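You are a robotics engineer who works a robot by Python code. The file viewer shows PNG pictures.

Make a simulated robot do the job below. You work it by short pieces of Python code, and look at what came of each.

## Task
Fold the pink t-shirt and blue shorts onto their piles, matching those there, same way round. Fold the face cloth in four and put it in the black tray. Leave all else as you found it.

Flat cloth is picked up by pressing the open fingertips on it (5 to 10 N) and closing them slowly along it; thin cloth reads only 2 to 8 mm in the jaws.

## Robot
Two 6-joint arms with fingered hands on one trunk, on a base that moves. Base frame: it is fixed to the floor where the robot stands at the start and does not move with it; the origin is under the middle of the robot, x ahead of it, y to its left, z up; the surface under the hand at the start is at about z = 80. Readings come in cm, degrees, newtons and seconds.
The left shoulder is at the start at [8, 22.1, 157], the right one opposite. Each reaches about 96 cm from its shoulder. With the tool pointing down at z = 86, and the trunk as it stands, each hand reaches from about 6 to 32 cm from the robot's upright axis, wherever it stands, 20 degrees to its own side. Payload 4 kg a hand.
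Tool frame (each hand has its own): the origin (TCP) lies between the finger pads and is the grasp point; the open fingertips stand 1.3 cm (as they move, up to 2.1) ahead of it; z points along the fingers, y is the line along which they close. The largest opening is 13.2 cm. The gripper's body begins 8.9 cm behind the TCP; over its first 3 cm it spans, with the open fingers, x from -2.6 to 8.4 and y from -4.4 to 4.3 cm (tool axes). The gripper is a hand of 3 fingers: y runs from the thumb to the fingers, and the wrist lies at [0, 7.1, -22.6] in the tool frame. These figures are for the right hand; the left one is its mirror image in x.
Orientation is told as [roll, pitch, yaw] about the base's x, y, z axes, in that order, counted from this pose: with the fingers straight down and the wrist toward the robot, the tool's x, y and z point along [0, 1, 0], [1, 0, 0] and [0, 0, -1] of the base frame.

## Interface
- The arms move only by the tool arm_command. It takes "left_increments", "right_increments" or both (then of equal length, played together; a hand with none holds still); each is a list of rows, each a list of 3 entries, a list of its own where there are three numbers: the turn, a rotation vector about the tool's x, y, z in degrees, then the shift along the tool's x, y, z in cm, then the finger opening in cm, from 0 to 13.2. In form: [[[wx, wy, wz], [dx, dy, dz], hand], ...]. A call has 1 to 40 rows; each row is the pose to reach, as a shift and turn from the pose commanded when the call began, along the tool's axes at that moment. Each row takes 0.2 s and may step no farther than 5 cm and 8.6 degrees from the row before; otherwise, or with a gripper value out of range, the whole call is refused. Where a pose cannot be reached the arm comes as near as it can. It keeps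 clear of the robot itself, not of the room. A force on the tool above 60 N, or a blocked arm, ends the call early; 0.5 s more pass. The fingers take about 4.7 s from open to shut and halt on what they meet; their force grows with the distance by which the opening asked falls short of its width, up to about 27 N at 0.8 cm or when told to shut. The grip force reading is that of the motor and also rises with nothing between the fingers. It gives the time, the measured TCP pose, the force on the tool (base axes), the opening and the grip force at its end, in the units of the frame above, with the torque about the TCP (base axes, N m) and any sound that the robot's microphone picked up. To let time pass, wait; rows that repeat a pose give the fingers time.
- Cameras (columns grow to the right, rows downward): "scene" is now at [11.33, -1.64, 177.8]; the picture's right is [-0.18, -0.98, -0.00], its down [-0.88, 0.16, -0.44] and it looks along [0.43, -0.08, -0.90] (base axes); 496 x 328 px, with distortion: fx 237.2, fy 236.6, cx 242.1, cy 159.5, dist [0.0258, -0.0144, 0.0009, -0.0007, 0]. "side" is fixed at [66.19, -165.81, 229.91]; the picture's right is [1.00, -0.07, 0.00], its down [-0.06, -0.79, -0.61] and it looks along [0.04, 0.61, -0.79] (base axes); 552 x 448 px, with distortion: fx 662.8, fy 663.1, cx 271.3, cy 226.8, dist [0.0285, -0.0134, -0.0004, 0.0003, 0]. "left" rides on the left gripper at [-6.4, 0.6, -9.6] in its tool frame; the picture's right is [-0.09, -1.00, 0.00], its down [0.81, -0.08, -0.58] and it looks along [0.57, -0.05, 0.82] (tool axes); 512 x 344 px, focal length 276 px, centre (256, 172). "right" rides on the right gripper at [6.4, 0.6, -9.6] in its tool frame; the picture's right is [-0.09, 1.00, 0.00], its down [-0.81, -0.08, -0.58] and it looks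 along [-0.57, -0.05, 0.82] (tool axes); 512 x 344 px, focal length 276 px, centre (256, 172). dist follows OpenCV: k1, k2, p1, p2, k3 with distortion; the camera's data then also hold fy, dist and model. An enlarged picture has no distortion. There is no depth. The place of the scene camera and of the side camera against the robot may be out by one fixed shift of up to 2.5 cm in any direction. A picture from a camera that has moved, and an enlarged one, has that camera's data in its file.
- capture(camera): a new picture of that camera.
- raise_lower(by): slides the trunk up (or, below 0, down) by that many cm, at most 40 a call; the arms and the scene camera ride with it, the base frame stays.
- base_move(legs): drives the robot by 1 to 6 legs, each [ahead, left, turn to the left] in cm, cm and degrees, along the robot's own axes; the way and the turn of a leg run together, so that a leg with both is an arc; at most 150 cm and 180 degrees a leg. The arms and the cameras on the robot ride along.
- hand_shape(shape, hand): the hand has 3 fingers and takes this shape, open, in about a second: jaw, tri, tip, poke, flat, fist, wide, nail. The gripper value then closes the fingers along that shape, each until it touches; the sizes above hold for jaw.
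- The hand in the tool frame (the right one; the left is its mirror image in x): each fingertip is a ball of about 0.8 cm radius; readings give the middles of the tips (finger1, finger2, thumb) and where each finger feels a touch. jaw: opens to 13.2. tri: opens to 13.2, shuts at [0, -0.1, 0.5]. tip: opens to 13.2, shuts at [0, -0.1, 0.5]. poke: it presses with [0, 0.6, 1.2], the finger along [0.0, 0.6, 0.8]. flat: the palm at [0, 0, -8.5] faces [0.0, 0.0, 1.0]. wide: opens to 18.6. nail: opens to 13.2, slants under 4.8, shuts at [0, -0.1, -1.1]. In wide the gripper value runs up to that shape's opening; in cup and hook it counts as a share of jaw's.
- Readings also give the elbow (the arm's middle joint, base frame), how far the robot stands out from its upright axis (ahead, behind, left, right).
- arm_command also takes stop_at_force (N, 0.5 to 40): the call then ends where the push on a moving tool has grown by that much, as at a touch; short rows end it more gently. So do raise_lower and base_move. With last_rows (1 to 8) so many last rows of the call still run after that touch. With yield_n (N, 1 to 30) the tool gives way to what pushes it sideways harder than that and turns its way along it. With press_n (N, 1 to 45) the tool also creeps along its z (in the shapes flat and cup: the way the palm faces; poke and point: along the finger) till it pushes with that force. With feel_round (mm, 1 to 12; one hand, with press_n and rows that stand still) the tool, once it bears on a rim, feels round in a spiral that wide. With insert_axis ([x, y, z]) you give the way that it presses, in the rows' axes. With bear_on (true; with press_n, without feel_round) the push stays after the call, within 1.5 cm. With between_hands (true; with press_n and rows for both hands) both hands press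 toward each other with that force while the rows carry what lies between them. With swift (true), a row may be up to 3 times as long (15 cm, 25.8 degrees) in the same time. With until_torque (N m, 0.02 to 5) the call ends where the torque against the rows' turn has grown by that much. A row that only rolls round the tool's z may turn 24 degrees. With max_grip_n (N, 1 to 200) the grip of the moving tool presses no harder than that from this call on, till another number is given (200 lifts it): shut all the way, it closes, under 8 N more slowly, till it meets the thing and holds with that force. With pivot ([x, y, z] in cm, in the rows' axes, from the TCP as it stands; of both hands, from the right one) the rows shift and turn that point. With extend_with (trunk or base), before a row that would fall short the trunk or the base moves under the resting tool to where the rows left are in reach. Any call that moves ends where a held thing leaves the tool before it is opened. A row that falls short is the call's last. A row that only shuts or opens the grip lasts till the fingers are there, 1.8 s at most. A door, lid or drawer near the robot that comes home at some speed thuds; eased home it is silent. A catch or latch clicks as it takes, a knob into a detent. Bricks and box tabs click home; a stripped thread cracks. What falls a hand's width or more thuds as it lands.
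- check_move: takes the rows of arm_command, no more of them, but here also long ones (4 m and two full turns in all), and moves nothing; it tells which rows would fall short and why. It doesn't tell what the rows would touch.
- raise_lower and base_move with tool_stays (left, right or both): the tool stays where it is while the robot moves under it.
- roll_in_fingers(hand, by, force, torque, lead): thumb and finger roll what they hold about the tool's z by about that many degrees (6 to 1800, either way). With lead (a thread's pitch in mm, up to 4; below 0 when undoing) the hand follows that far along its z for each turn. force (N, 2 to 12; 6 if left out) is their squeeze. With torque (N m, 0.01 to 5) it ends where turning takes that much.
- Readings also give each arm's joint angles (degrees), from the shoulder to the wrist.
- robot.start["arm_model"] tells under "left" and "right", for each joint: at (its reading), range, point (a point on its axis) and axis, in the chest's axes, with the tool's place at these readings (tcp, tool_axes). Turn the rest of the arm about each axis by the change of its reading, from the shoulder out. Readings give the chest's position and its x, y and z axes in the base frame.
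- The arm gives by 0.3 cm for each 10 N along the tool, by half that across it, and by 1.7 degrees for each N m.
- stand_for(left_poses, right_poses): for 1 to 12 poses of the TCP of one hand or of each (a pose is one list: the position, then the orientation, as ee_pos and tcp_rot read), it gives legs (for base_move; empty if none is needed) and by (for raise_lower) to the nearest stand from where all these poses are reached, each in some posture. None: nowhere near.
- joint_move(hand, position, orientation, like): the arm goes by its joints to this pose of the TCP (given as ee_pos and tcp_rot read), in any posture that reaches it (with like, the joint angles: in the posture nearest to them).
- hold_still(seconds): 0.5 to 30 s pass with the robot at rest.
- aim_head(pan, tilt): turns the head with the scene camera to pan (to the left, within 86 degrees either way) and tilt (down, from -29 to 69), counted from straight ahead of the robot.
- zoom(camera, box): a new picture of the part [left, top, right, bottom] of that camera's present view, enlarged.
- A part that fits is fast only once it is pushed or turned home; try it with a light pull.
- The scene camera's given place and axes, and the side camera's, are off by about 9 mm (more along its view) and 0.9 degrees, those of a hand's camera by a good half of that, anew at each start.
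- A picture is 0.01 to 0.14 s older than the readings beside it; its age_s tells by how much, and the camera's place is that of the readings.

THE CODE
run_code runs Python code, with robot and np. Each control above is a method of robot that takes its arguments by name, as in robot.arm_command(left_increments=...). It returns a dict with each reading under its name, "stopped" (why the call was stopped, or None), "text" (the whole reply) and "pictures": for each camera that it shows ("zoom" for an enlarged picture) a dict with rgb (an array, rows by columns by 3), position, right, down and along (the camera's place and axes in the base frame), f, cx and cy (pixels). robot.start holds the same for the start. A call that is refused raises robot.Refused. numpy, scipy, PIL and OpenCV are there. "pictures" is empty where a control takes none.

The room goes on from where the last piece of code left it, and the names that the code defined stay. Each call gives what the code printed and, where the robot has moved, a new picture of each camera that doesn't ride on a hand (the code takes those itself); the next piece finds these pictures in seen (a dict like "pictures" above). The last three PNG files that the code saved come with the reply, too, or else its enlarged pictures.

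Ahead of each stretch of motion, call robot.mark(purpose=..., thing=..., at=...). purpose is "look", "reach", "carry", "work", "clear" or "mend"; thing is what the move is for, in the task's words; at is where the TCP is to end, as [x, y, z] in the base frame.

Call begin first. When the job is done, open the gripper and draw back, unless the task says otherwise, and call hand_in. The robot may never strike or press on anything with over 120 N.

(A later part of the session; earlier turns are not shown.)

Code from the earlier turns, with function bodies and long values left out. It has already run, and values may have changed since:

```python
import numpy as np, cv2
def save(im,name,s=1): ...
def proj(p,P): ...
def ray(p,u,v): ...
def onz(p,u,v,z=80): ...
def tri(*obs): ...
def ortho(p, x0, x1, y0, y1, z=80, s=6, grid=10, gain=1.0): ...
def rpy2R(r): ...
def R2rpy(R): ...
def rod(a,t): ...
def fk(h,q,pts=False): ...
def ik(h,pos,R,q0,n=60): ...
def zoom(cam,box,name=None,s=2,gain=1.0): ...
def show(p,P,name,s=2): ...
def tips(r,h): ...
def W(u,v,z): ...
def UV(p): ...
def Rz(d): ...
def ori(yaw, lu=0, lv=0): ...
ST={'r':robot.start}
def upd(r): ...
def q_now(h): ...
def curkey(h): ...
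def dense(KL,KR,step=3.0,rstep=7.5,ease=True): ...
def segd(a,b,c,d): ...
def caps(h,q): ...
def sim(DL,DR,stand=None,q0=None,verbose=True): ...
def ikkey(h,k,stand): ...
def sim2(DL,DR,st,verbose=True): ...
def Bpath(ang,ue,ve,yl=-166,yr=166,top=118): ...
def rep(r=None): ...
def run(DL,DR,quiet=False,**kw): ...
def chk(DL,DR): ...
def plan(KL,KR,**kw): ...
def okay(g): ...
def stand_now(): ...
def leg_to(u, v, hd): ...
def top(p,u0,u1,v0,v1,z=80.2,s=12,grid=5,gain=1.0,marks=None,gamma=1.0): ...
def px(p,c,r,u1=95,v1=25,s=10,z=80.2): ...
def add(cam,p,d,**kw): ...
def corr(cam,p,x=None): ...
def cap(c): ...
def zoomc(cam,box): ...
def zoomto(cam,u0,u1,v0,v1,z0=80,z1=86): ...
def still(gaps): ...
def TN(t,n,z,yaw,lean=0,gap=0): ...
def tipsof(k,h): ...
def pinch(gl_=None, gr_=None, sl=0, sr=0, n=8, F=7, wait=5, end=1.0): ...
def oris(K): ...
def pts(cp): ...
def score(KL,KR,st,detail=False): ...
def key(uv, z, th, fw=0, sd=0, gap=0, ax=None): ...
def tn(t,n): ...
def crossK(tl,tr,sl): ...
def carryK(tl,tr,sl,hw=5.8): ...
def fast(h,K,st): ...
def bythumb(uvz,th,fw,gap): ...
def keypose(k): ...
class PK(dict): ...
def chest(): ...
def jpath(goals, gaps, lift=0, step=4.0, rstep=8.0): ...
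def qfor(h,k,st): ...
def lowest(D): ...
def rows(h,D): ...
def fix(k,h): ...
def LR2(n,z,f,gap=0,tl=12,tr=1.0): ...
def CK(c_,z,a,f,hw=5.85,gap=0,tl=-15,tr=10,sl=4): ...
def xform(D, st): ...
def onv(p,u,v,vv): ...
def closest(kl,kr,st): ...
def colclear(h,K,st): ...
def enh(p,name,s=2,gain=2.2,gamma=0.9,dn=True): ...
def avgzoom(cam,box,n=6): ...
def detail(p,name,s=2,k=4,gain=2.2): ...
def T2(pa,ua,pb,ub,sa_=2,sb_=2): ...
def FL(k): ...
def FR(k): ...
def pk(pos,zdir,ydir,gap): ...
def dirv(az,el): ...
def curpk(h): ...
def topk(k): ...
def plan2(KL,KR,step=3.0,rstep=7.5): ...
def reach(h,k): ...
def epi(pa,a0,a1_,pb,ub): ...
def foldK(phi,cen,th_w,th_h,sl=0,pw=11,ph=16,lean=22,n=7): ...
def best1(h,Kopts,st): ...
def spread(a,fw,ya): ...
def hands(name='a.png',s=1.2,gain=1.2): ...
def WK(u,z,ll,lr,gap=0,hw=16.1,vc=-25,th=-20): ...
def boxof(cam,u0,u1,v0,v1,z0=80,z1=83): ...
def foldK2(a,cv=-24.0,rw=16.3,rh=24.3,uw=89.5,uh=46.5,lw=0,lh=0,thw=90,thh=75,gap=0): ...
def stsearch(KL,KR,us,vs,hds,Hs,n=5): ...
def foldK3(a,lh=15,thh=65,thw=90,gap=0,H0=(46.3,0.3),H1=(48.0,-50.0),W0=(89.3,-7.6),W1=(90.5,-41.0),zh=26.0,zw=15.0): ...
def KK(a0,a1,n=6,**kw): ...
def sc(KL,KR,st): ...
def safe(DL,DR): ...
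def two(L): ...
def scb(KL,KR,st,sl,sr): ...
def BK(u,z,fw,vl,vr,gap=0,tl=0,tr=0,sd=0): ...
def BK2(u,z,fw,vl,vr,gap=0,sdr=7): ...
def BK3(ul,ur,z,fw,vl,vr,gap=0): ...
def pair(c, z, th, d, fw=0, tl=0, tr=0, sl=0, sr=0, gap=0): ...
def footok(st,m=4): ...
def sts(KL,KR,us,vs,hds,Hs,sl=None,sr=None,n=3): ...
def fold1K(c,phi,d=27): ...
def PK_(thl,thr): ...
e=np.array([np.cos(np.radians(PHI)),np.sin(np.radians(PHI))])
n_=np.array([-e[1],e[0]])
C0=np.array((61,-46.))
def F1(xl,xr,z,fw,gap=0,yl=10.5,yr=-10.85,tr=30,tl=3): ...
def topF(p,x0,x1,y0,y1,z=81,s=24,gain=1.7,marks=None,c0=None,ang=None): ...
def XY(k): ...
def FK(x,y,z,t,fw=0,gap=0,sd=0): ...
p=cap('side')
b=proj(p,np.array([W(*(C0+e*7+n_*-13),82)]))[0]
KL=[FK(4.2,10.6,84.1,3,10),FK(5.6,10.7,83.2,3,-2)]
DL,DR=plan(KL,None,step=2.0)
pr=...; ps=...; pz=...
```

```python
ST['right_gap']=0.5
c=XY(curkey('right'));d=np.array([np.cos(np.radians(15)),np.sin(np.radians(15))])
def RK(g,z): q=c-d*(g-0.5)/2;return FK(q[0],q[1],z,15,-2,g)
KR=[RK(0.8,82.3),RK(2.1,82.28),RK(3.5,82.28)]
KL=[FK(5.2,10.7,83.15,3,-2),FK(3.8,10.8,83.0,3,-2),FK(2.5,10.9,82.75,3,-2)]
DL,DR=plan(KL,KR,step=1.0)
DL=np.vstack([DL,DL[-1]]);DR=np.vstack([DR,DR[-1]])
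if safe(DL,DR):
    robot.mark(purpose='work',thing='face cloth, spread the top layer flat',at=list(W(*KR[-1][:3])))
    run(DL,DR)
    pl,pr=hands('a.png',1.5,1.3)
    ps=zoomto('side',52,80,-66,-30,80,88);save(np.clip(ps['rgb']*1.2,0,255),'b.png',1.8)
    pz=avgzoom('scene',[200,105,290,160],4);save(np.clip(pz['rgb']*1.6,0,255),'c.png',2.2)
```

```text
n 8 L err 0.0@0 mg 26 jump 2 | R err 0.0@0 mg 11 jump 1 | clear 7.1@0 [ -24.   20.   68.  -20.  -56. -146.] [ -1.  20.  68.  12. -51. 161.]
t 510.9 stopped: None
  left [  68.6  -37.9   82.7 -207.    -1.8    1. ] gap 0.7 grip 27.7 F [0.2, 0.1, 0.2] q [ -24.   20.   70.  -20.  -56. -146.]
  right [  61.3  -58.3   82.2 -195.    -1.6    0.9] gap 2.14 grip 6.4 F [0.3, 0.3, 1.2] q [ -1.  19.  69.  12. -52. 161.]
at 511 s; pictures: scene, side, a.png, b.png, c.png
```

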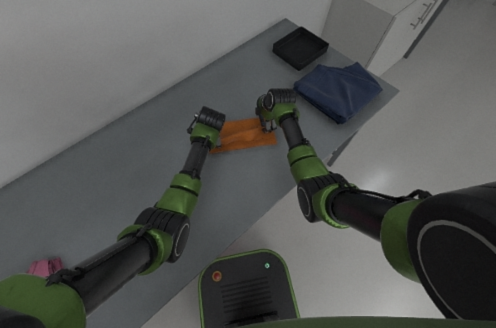

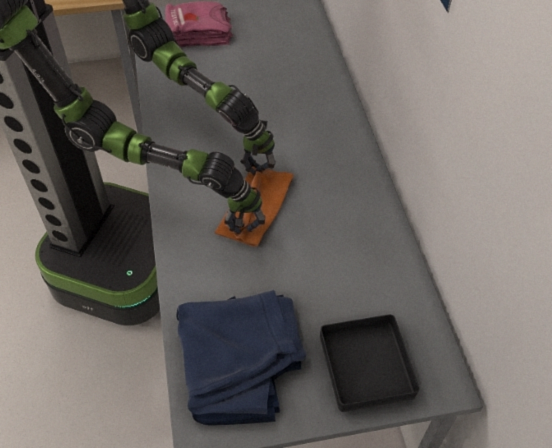

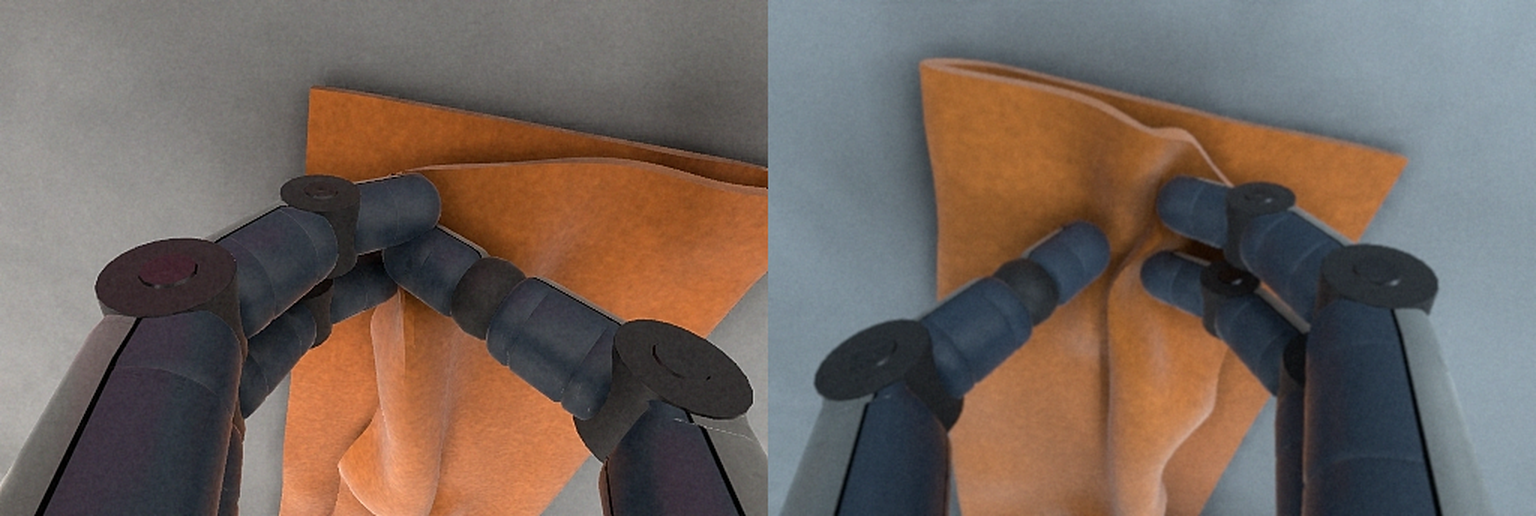

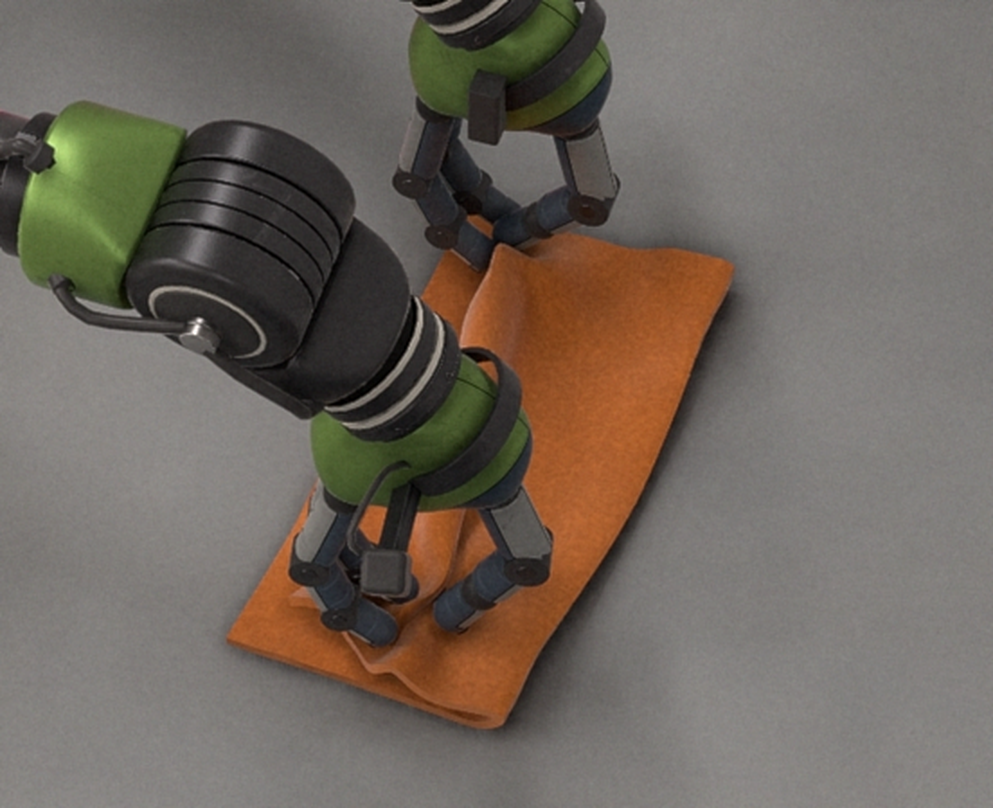

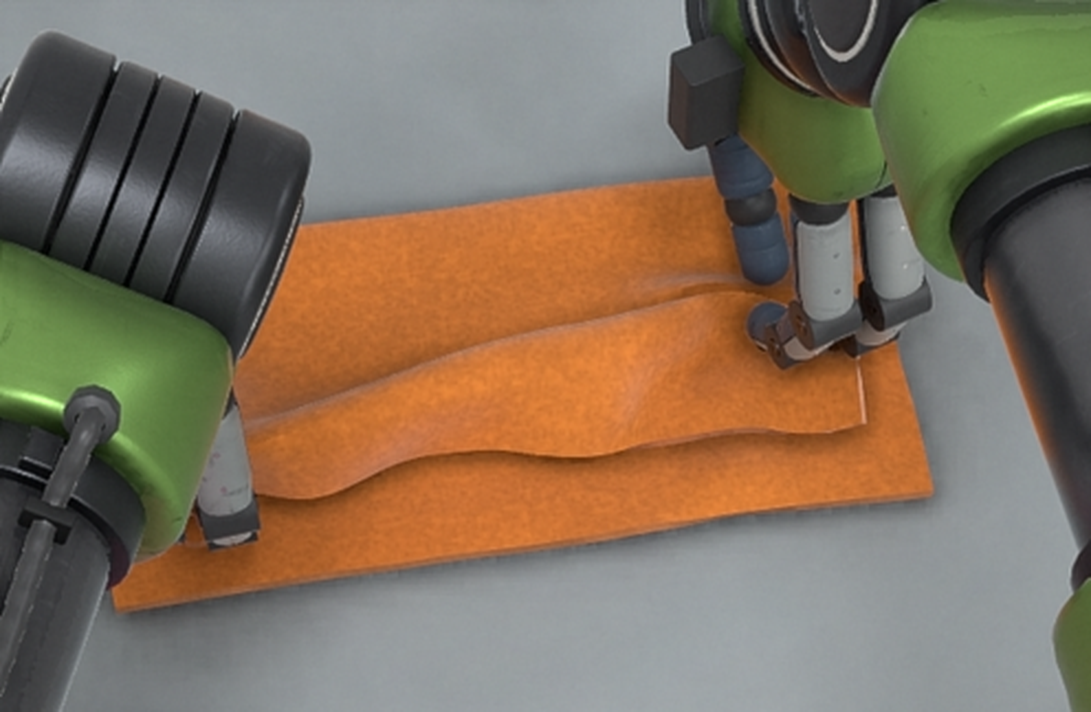

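```python
r=robot.capture(camera='right');print({k:v for k,v in r.items() if k.startswith('right') or k.startswith('time')})
pr=cap('right');pl=cap('left');ps=avgzoom('side',[190,140,330,270],4)
a=topF(pl,-4,17,-2,17,81.0,26,1.3);b=topF(pr,-4,17,-17,2,81.0,26,1.3)
save(np.hstack([a,b]),'a.png',1.2)
p=cap('side')
b=proj(p,np.array([W(*(C0+e*6+n_*-13),82)]))[0]
ps=avgzoom('side',[b[0]-32,b[1]-28,b[0]+38,b[1]+22],4);save(np.clip(ps['rgb']*1.3,0,255),'b.png',2)
```

```text
{}
at 511 s; pictures: a.png, b.png
```

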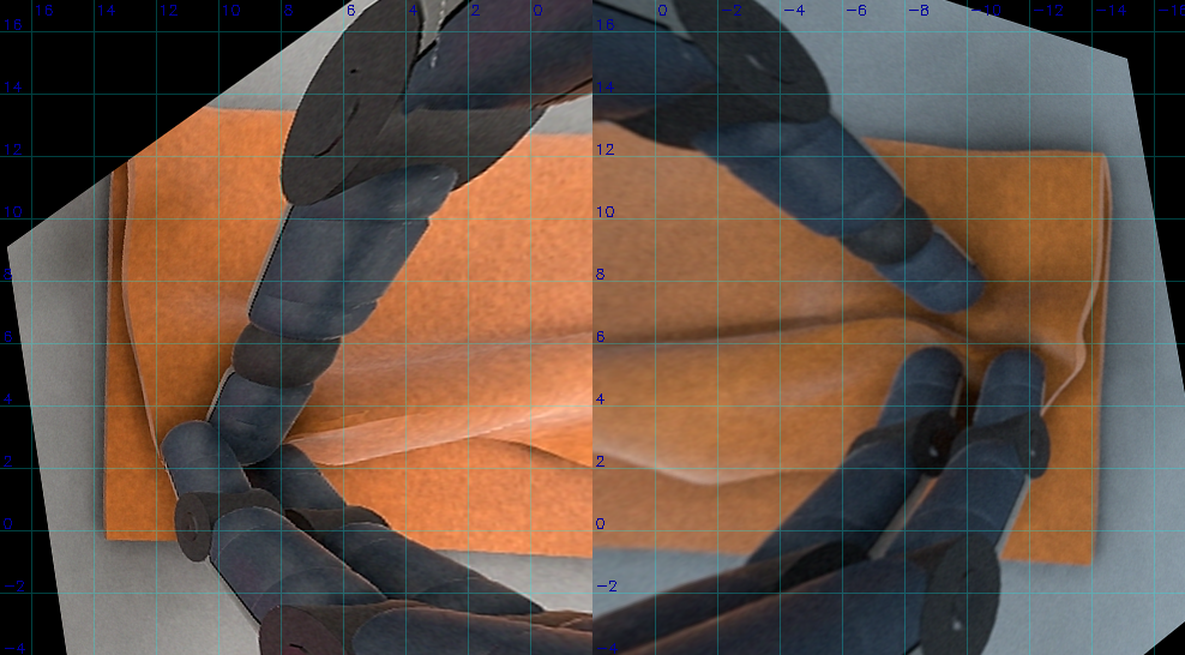

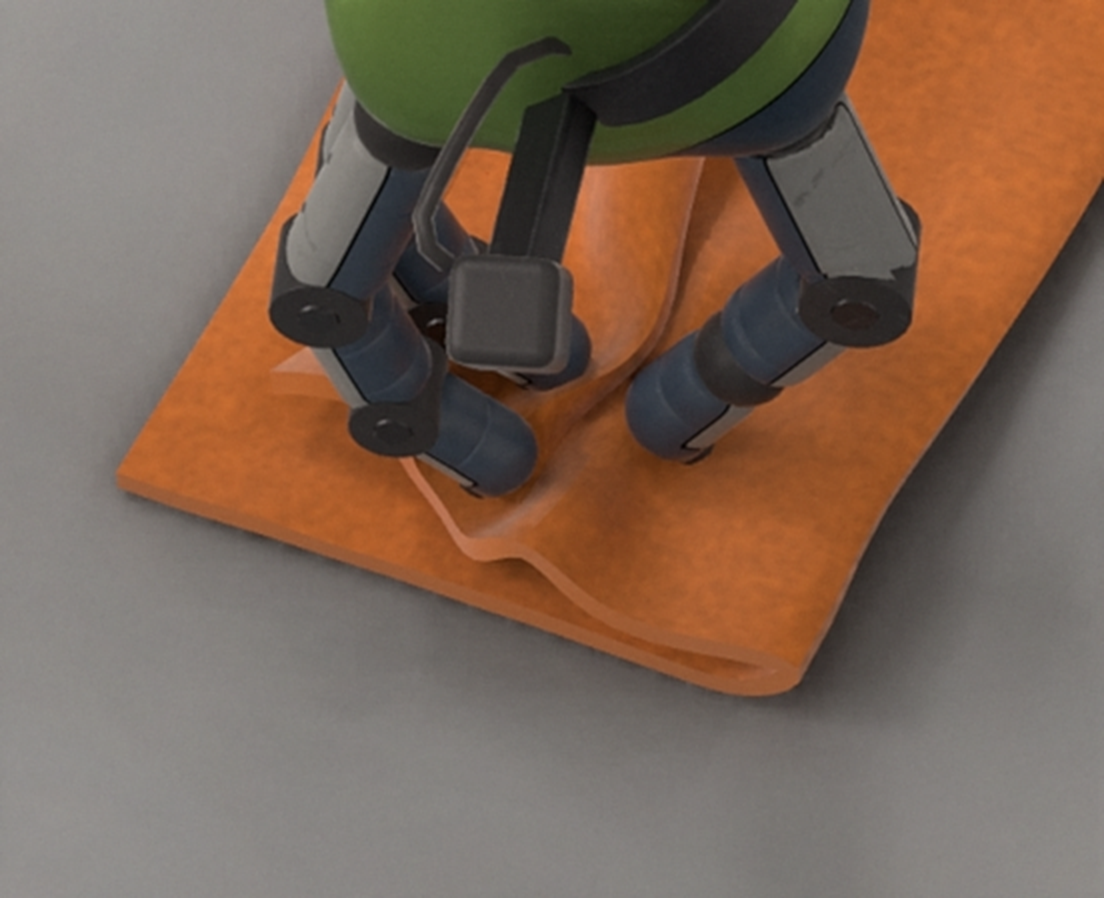

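```python
c=XY(curkey('right'));print(c)
KR=[FK(c[0]-0.3,c[1]-0.1,82.9,15,-2,3.5),FK(c[0]-0.8,c[1]-0.3,83.8,16,0,3.8),FK(c[0]-1.2,c[1]-0.8,86,18,3,4.2),FK(c[0]-1.5,c[1]-2,90,20,6,4.6)]
KL=[FK(2.4,11.1,82.9,3,-2,1.2),FK(2.1,11.3,83.2,3,-2,2.8),FK(2.2,11.6,85.5,3,0,4.0),FK(2.5,12.5,90,3,5,4.6)]
ST['left_gap']=0.5
DL,DR=plan(KL,KR,step=2.2)
if safe(DL,DR):
    robot.mark(purpose='clear',thing='face cloth',at=list(W(*KR[-1][:3])))
    run(DL,DR)
    pl,pr=hands('a.png',1.5,1.3)
    ps=zoomto('side',52,80,-66,-30,80,88);save(np.clip(ps['rgb']*1.2,0,255),'b.png',1.8)
    pz=avgzoom('scene',[200,105,290,160],4);save(np.clip(pz['rgb']*1.6,0,255),'c.png',2.2)
```

```text
[  6.42 -10.48]
n 10 L err 0.0@9 mg 23 jump 4 | R err 0.0@4 mg 11 jump 4 | clear 8.1@0 [ -24.   15.   87.  -21.  -62. -149.] [  3.  13.  90.  17. -60. 153.]
t 514.3 stopped: None
  left [  69.3  -36.3   90.  -207.     4.4   -2.6] gap 4.51 grip 0.0 F [-0.1, 0.1, 0.5] q [ -24.   14.   88.  -22.  -62. -149.]
  right [  59.1  -59.3   90.  -190.     4.8   -2.9] gap 4.42 grip 0.0 F [-0.1, 0.4, -0.4] q [  2.  12.  90.  17. -60. 154.]
at 514 s; pictures: scene, side, a.png, b.png, c.png
```

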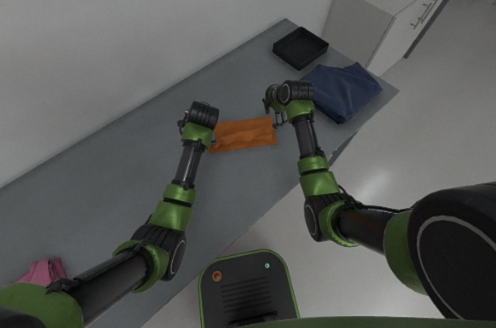

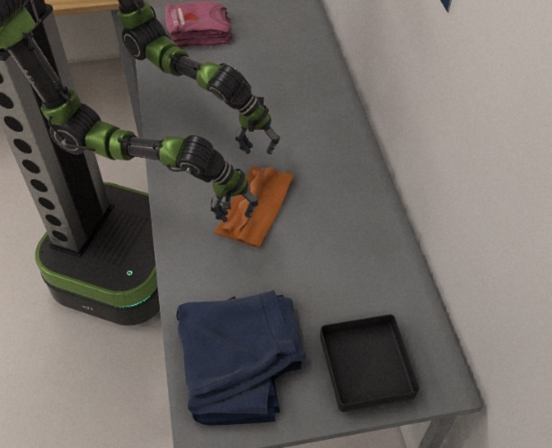

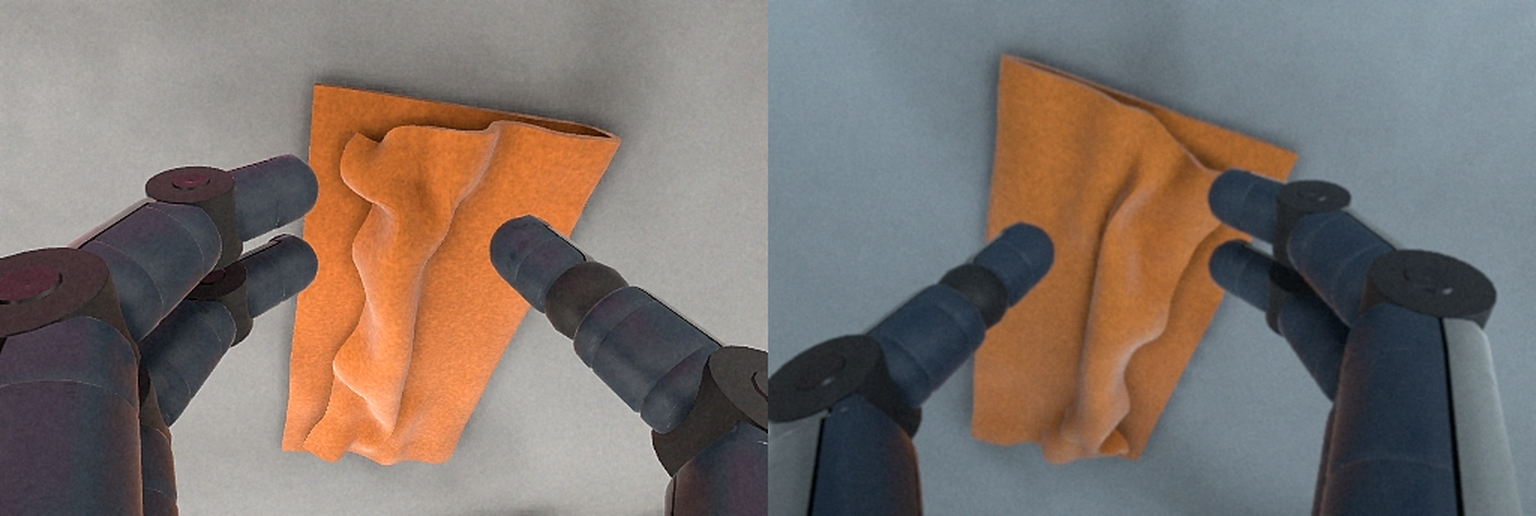

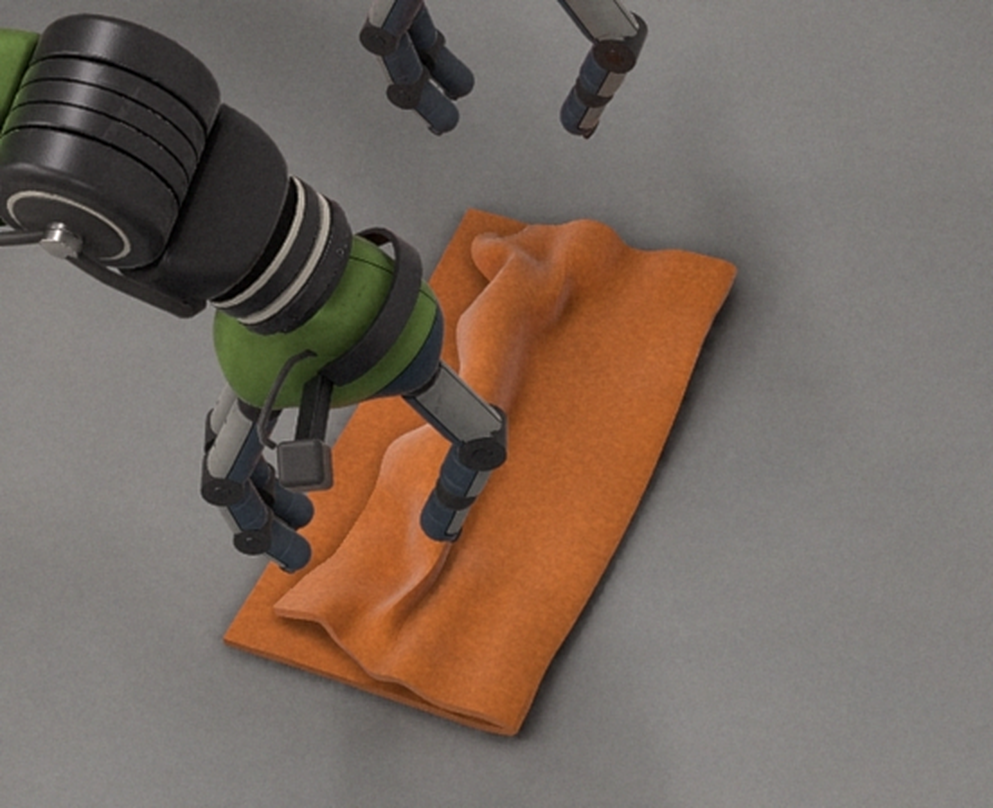

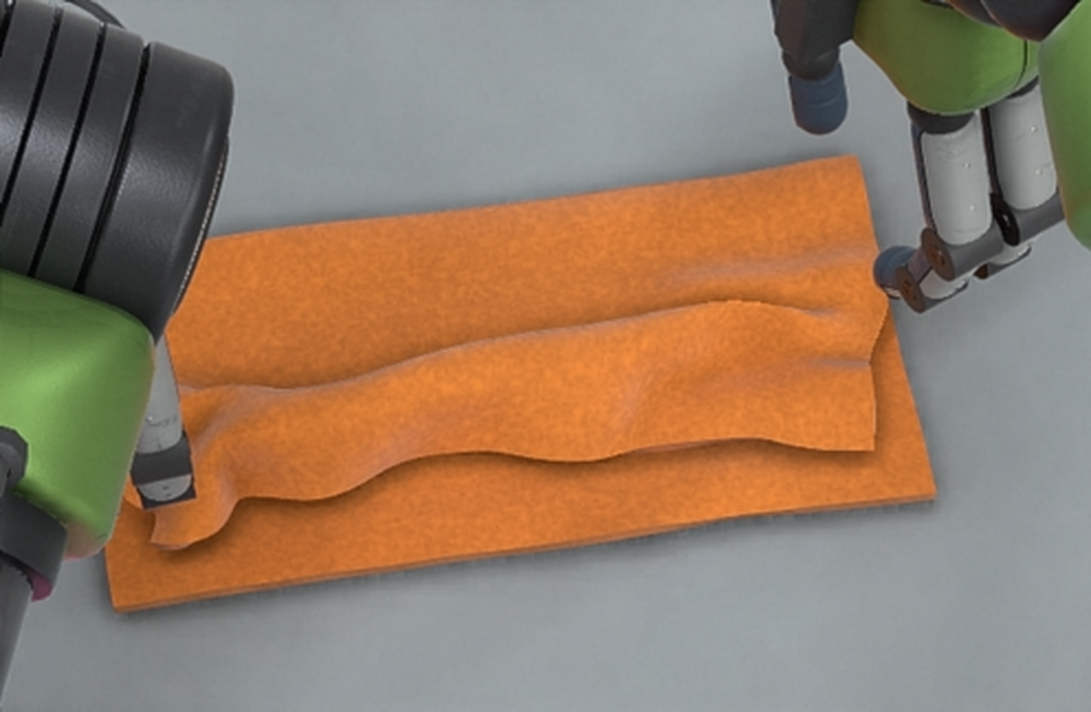

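```python
pl=avgzoom('left',[170,30,440,330],2);pr=avgzoom('right',[110,20,380,330],2)
a=topF(pl,-4,17,-17,17,81.0,26,1.2);b=topF(pr,-4,17,-17,17,81.0,26,1.3)
save(np.vstack([a,b]),'a.png',1.2)
ps=avgzoom('side',[200,150,310,260],3);pz=avgzoom('scene',[200,105,290,160],3)
a=topF(ps,-4,17,-17,17,81.0,26,1.2);b=topF(pz,-4,17,-17,17,81.0,26,1.5)
save(np.vstack([a,b]),'b.png',1.2)
```

```text
at 514 s; pictures: a.png, b.png
```

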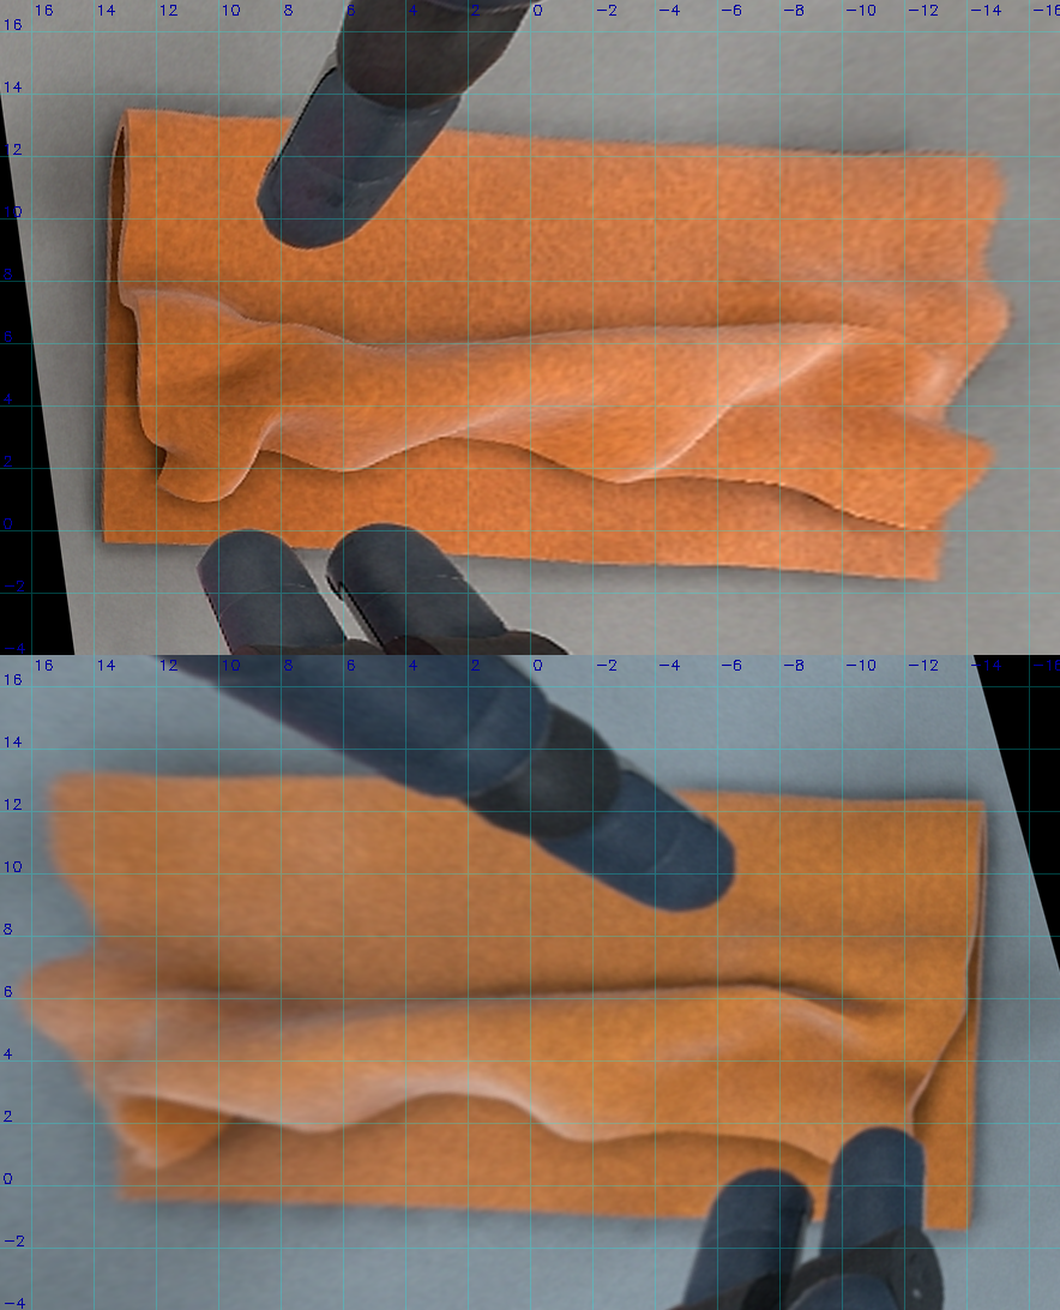

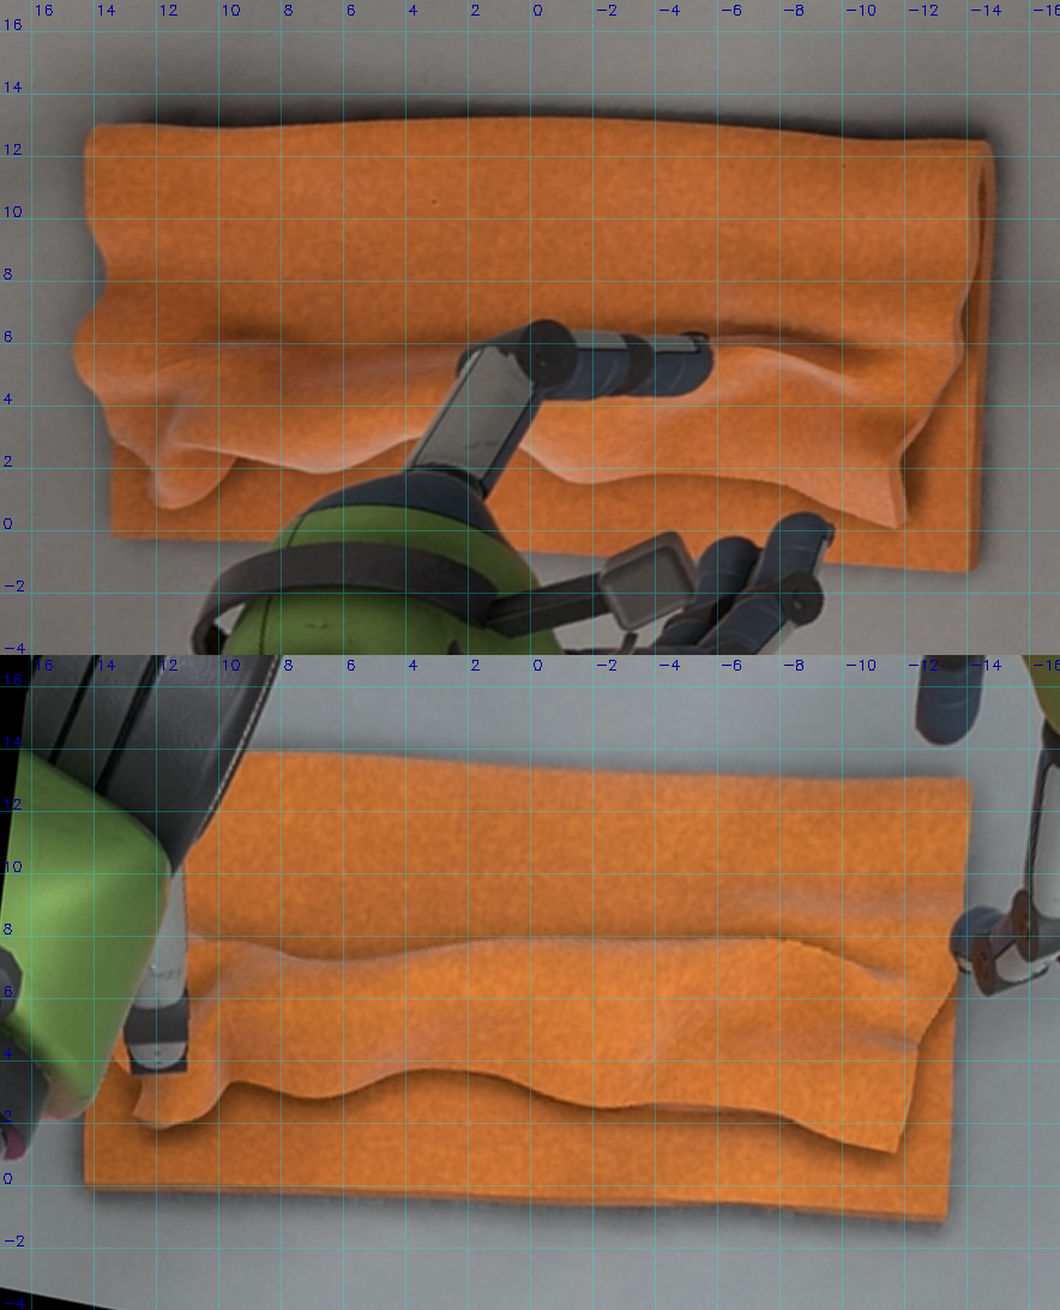

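```python
def TF(T,Fg,z,fw=0,extra=0):
    T=np.array(T,float);Fg=np.array(Fg,float);d=T-Fg;g=np.linalg.norm(d)-1.74;c=(T+Fg)/2
    return FK(c[0],c[1],z,np.degrees(np.arctan2(d[1],d[0])),fw,g+extra)
TL,TR=(10.1,10.5),(8.9,-7.1)
KL=[TF((10.3,10.7),(4.0,10.7),86,0),TF(TL,(3.6,10.5),82.9,-2)]
KR=[TF((9.1,-7.4),(3.3,-9.7),86,0),TF(TR,(2.9,-9.5),82.9,-2)]
EL,ER=TF(TL,(1.8,11.9),82.4,-2),TF(TR,(1.2,-11.3),82.4,-2)
DL,DR=plan(KL+[EL],KR+[ER],step=2.5);print(safe(DL,DR))
DL,DR=plan(KL,KR,step=2.5)
if safe(DL,DR):
    robot.mark(purpose='reach',thing='face cloth, rippled top layer',at=list(W(*KR[-1][:3])))
    run(DL,DR)
    pl,pr=hands('a.png',1.5,1.3)
    a=topF(pl,-4,17,0,17,81.3,26,1.2,marks=tipsof(curkey('left'),'left'));b=topF(pr,-4,17,-17,0,81.3,26,1.3,marks=tipsof(curkey('right'),'right'))
    save(np.hstack([a,b]),'b.png',1.2)
```

```text
n 10 L err 0.0@6 mg 8 jump 8 | R err 0.0@6 mg 16 jump 5 | clear 6.0@4 [ -21.   25.   60.   -9.  -48. -164.] [ -0.  19.  70.  22. -56. 145.]
True
n 6 L err 0.0@2 mg 20 jump 8 | R err 0.0@2 mg 16 jump 5 | clear 5.9@5 [ -22.   28.   57.  -18.  -50. -150.] [ -2.  20.  70.  16. -54. 155.]
t 516.0 stopped: None
  left [  72.2  -40.4   82.9 -210.    -1.6    1.3] gap 4.77 grip 0.0 F [0.3, 0.5, 0.7] q [ -22.   27.   58.  -18.  -51. -150.]
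  right [  62.   -56.2   82.9 -188.1   -1.7    1. ] gap 4.61 grip 0.0 F [0.2, 1.0, 1.2] q [ -2.  19.  71.  16. -54. 155.]
at 516 s; pictures: scene, side, a.png, b.png
```

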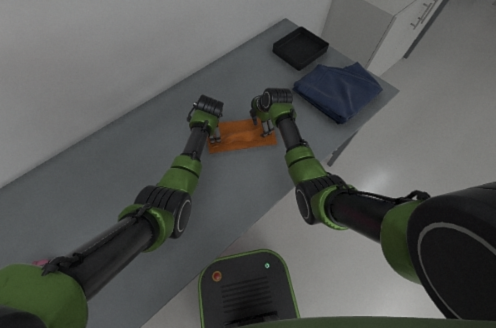

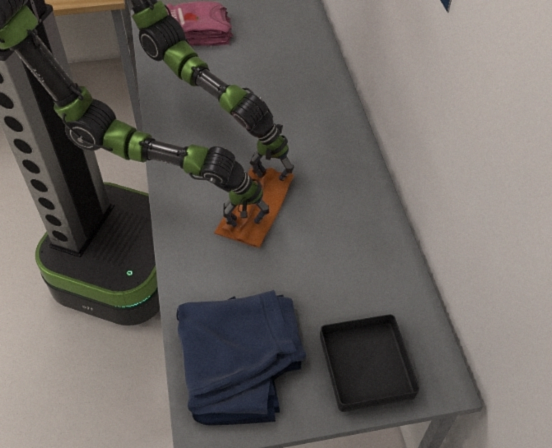

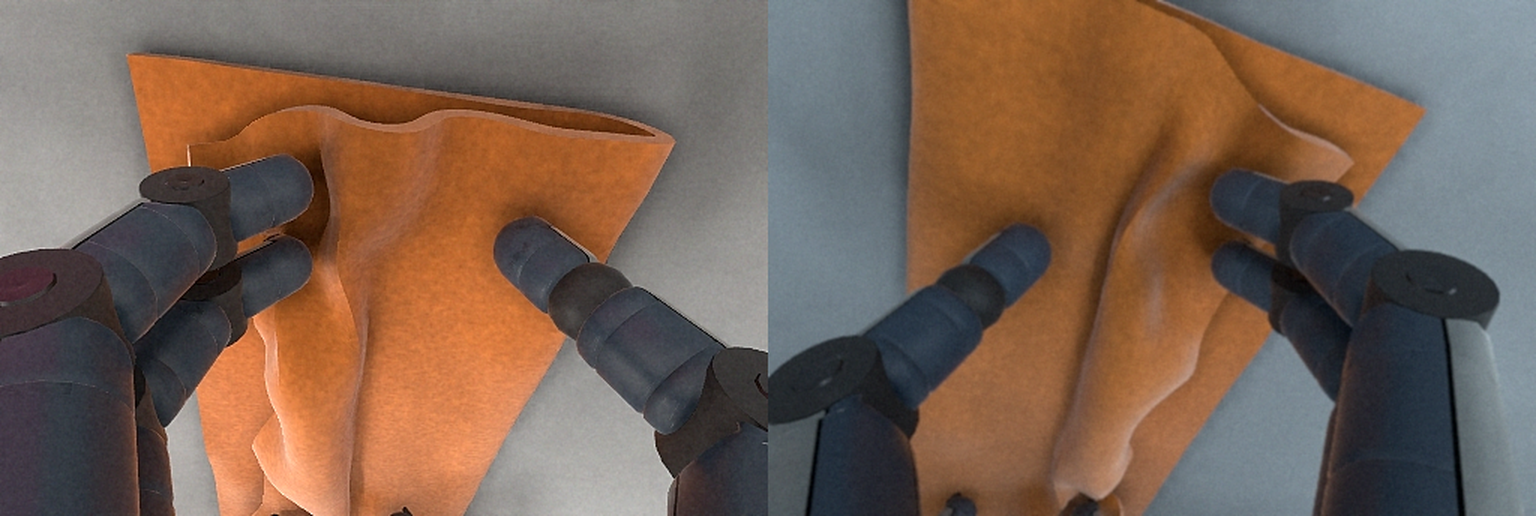

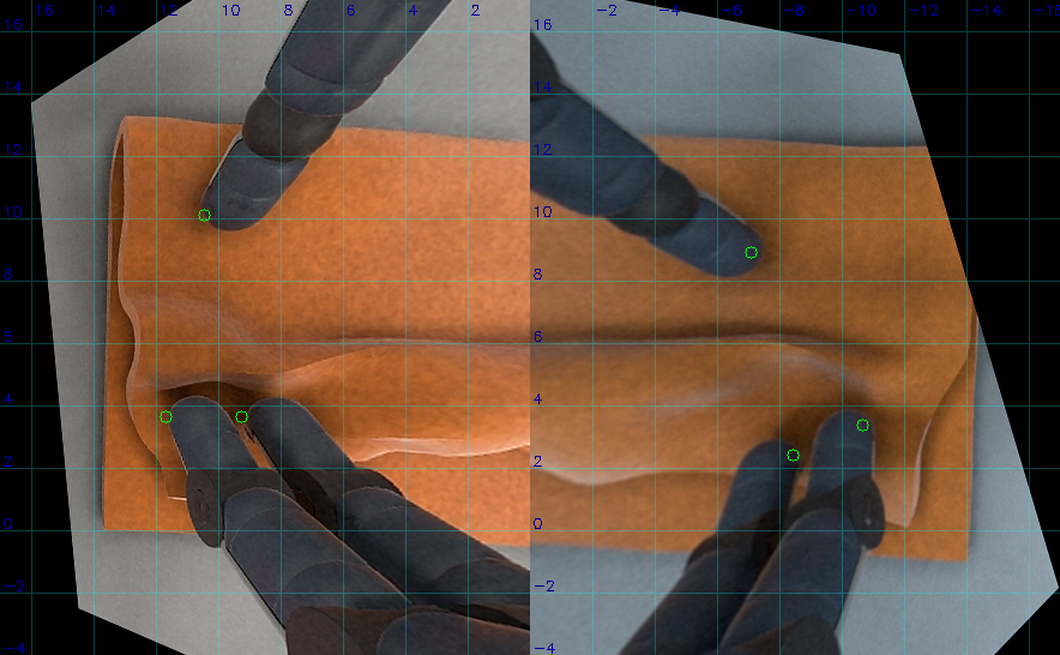

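```python
kl,kr=curkey('left'),curkey('right')
ss=[0,0,0,0,.12,.3,.5,.7,.88,1,1,1]
DL=np.array([TF(TL,np.array((3.6,10.5))*(1-s)+np.array((2.3,11.9))*s,kl[2],-2,0.35*s) for s in ss])
DR=np.array([TF(TR,np.array((2.9,-9.5))*(1-s)+np.array((1.45,-11.1))*s,kr[2],-2,0.35*s) for s in ss])
if safe(DL,DR):
    robot.mark(purpose='work',thing='face cloth, smooth the top layer',at=list(W(*DR[-1][:3])))
    run(DL,DR,press_n=3.5)
    pl,pr=hands('a.png',1.5,1.3)
    pz=avgzoom('scene',[200,105,290,160],3);save(np.clip(pz['rgb']*1.6,0,255),'c.png',2.2)
    a=topF(pl,-4,17,0,17,81.0,26,1.2,marks=tipsof(curkey('left'),'left'));b=topF(pr,-4,17,-17,0,81.0,26,1.3,marks=tipsof(curkey('right'),'right'))
    save(np.hstack([a,b]),'b.png',1.2);print(DL[-1][6],DR[-1][6])
```

```text
n 12 L err 0.0@8 mg 7 jump 3 | R err 0.0@6 mg 17 jump 2 | clear 5.9@0 [ -21.   25.   61.   -9.  -49. -165.] [ -1.  19.  71.  21. -57. 146.]
t 518.8 stopped: None
  left [  71.9  -39.4   82.2 -219.9   -1.8    0.6] gap 6.62 grip 0.0 F [-0.3, -0.2, 2.1] q [ -21.   24.   61.   -9.  -48. -165.]
  right [  60.9  -56.5   82.4 -182.    -1.8    1. ] gap 7.04 grip 0.0 F [0.3, 1.0, 1.5] q [ -1.  18.  71.  21. -56. 146.]
6.534645102463579 7.065915089450696
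at 519 s; pictures: scene, side, a.png, c.png, b.png
```

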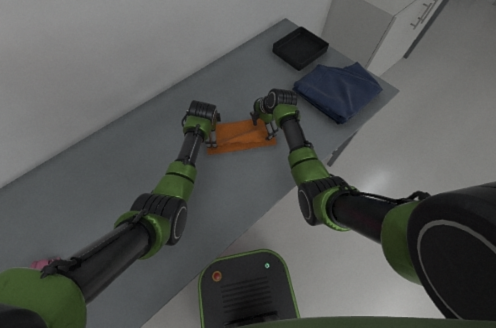

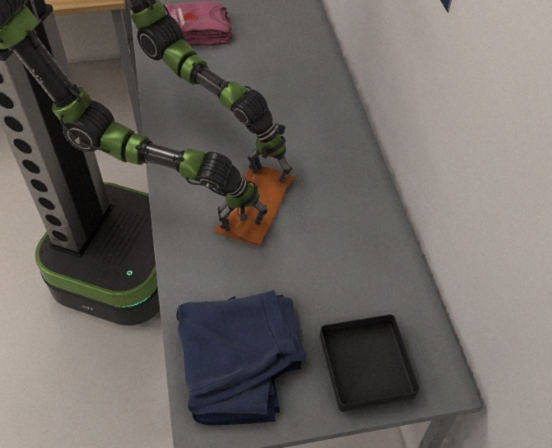

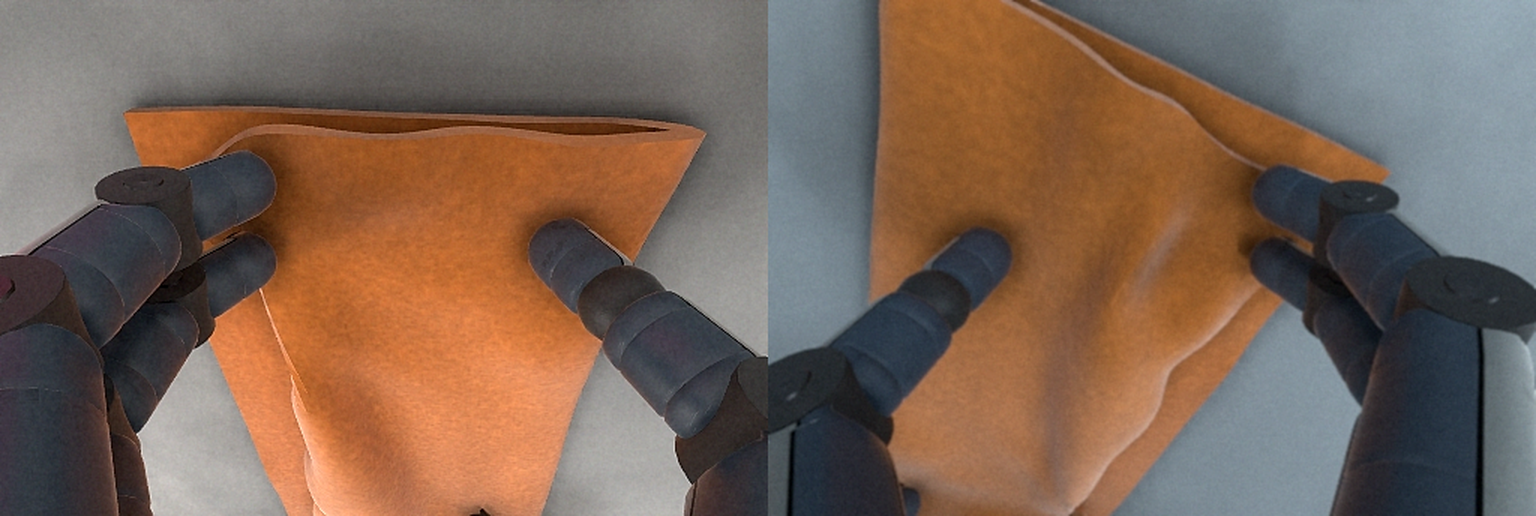

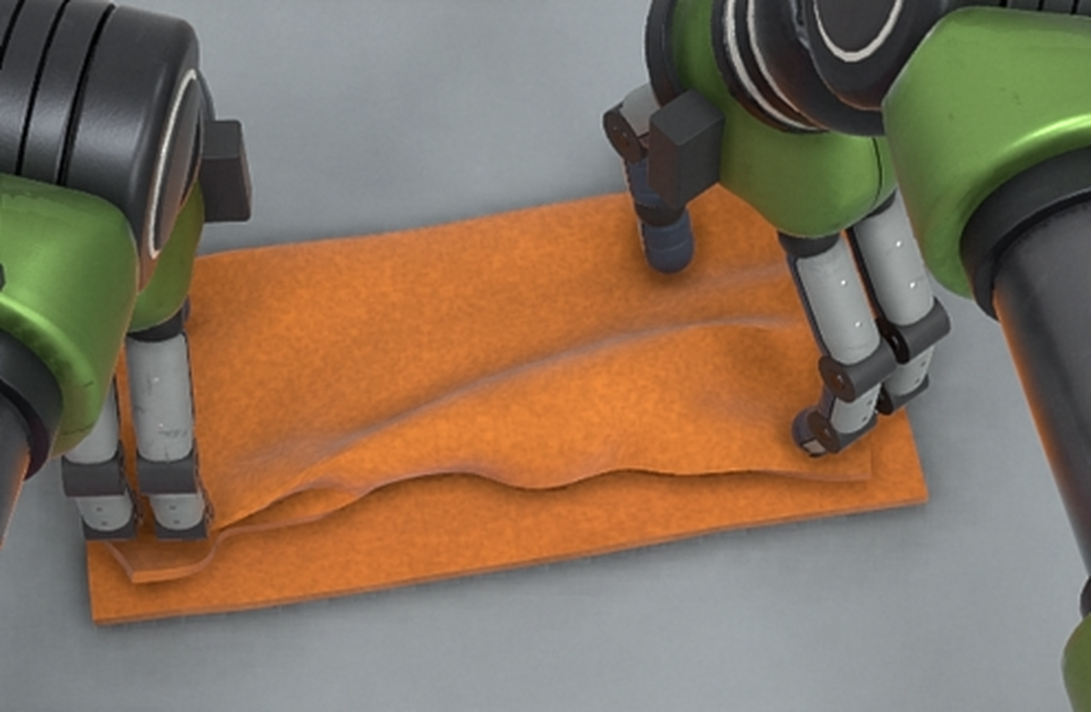

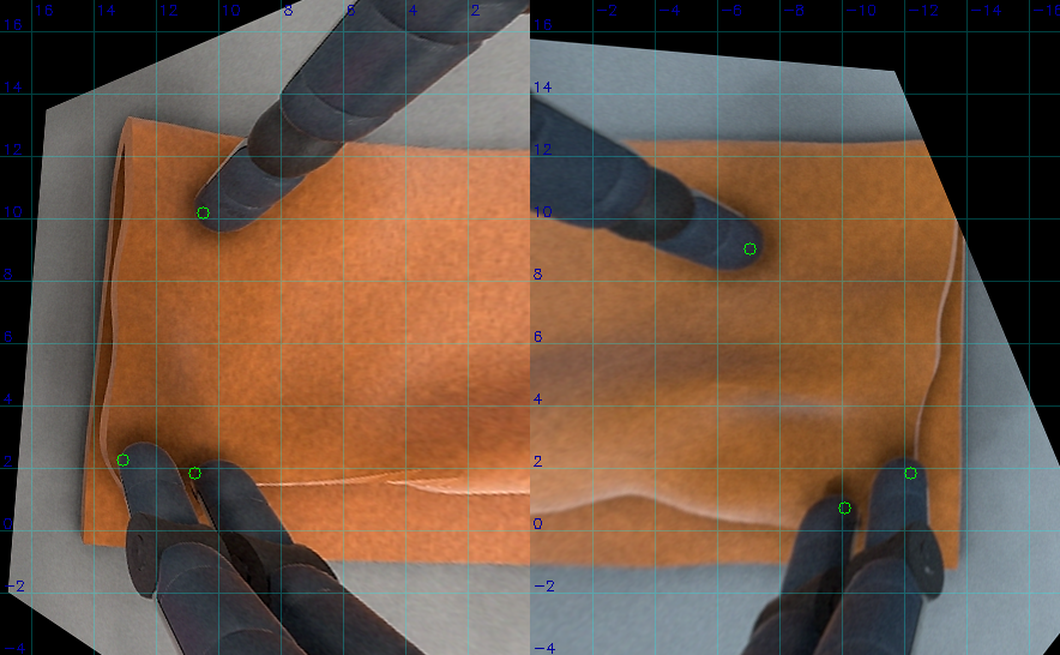

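```python
def BL(xl=1.35,xr=10.6,y=-0.2,z=82.3,fw=0,gap=4.8,tl=-10,tr=6,sl=9,sr=8):
    a=key(C0+e*xl+n_*y,z,60+tl,fw,-sl,gap,60);b=key(C0+e*xr+n_*y,z,60+tr,fw,sr,gap,60);a[3]-=360;b[3]-=360;return a,b
for tl,tr,sl,sr in ((-10,6,9,8),(-10,12,9,8),(-5,12,10,10),(-10,12,12,10),(-10,0,12,10)):
    Ks=[BL(tl=tl,tr=tr,sl=sl,sr=sr),BL(y=1.7,tl=tl,tr=tr,sl=sl,sr=sr),BL(y=1.7,z=99,fw=10,tl=tl,tr=tr,sl=sl,sr=sr)]
    KL=[k[0] for k in Ks];KR=[k[1] for k in Ks]
    print(tl,tr,sl,sr,sts(KL,KR,(16,20,24),np.arange(-90,-50,5),np.arange(0,50,5),(144,),n=4))
```

```text
-10 6 9 8 [(10.1, (16.0, -80.0, 25.0, 144.0)), (10.1, (16.0, -80.0, 30.0, 144.0)), (10.1, (16.0, -80.0, 35.0, 144.0)), (10.1, (16.0, -80.0, 40.0, 144.0))]
-10 12 9 8 [(10.1, (16.0, -90.0, 45.0, 144.0)), (10.1, (16.0, -85.0, 35.0, 144.0)), (10.1, (16.0, -85.0, 40.0, 144.0)), (10.1, (16.0, -85.0, 45.0, 144.0))]
-5 12 10 10 [(12.0, (16.0, -90.0, 45.0, 144.0)), (12.0, (16.0, -85.0, 35.0, 144.0)), (12.0, (16.0, -85.0, 40.0, 144.0)), (12.0, (16.0, -85.0, 45.0, 144.0))]
-10 12 12 10 [(13.2, (16.0, -90.0, 45.0, 144.0)), (13.2, (16.0, -85.0, 35.0, 144.0)), (13.2, (16.0, -85.0, 40.0, 144.0)), (13.2, (16.0, -85.0, 45.0, 144.0))]
-10 0 12 10 [(13.2, (16.0, -70.0, 10.0, 144.0)), (13.2, (16.0, -70.0, 45.0, 144.0)), (13.2, (16.0, -65.0, 5.0, 144.0)), (13.2, (16.0, -65.0, 10.0, 144.0))]
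at 519 s; pictures: none, as the robot has not moved
```

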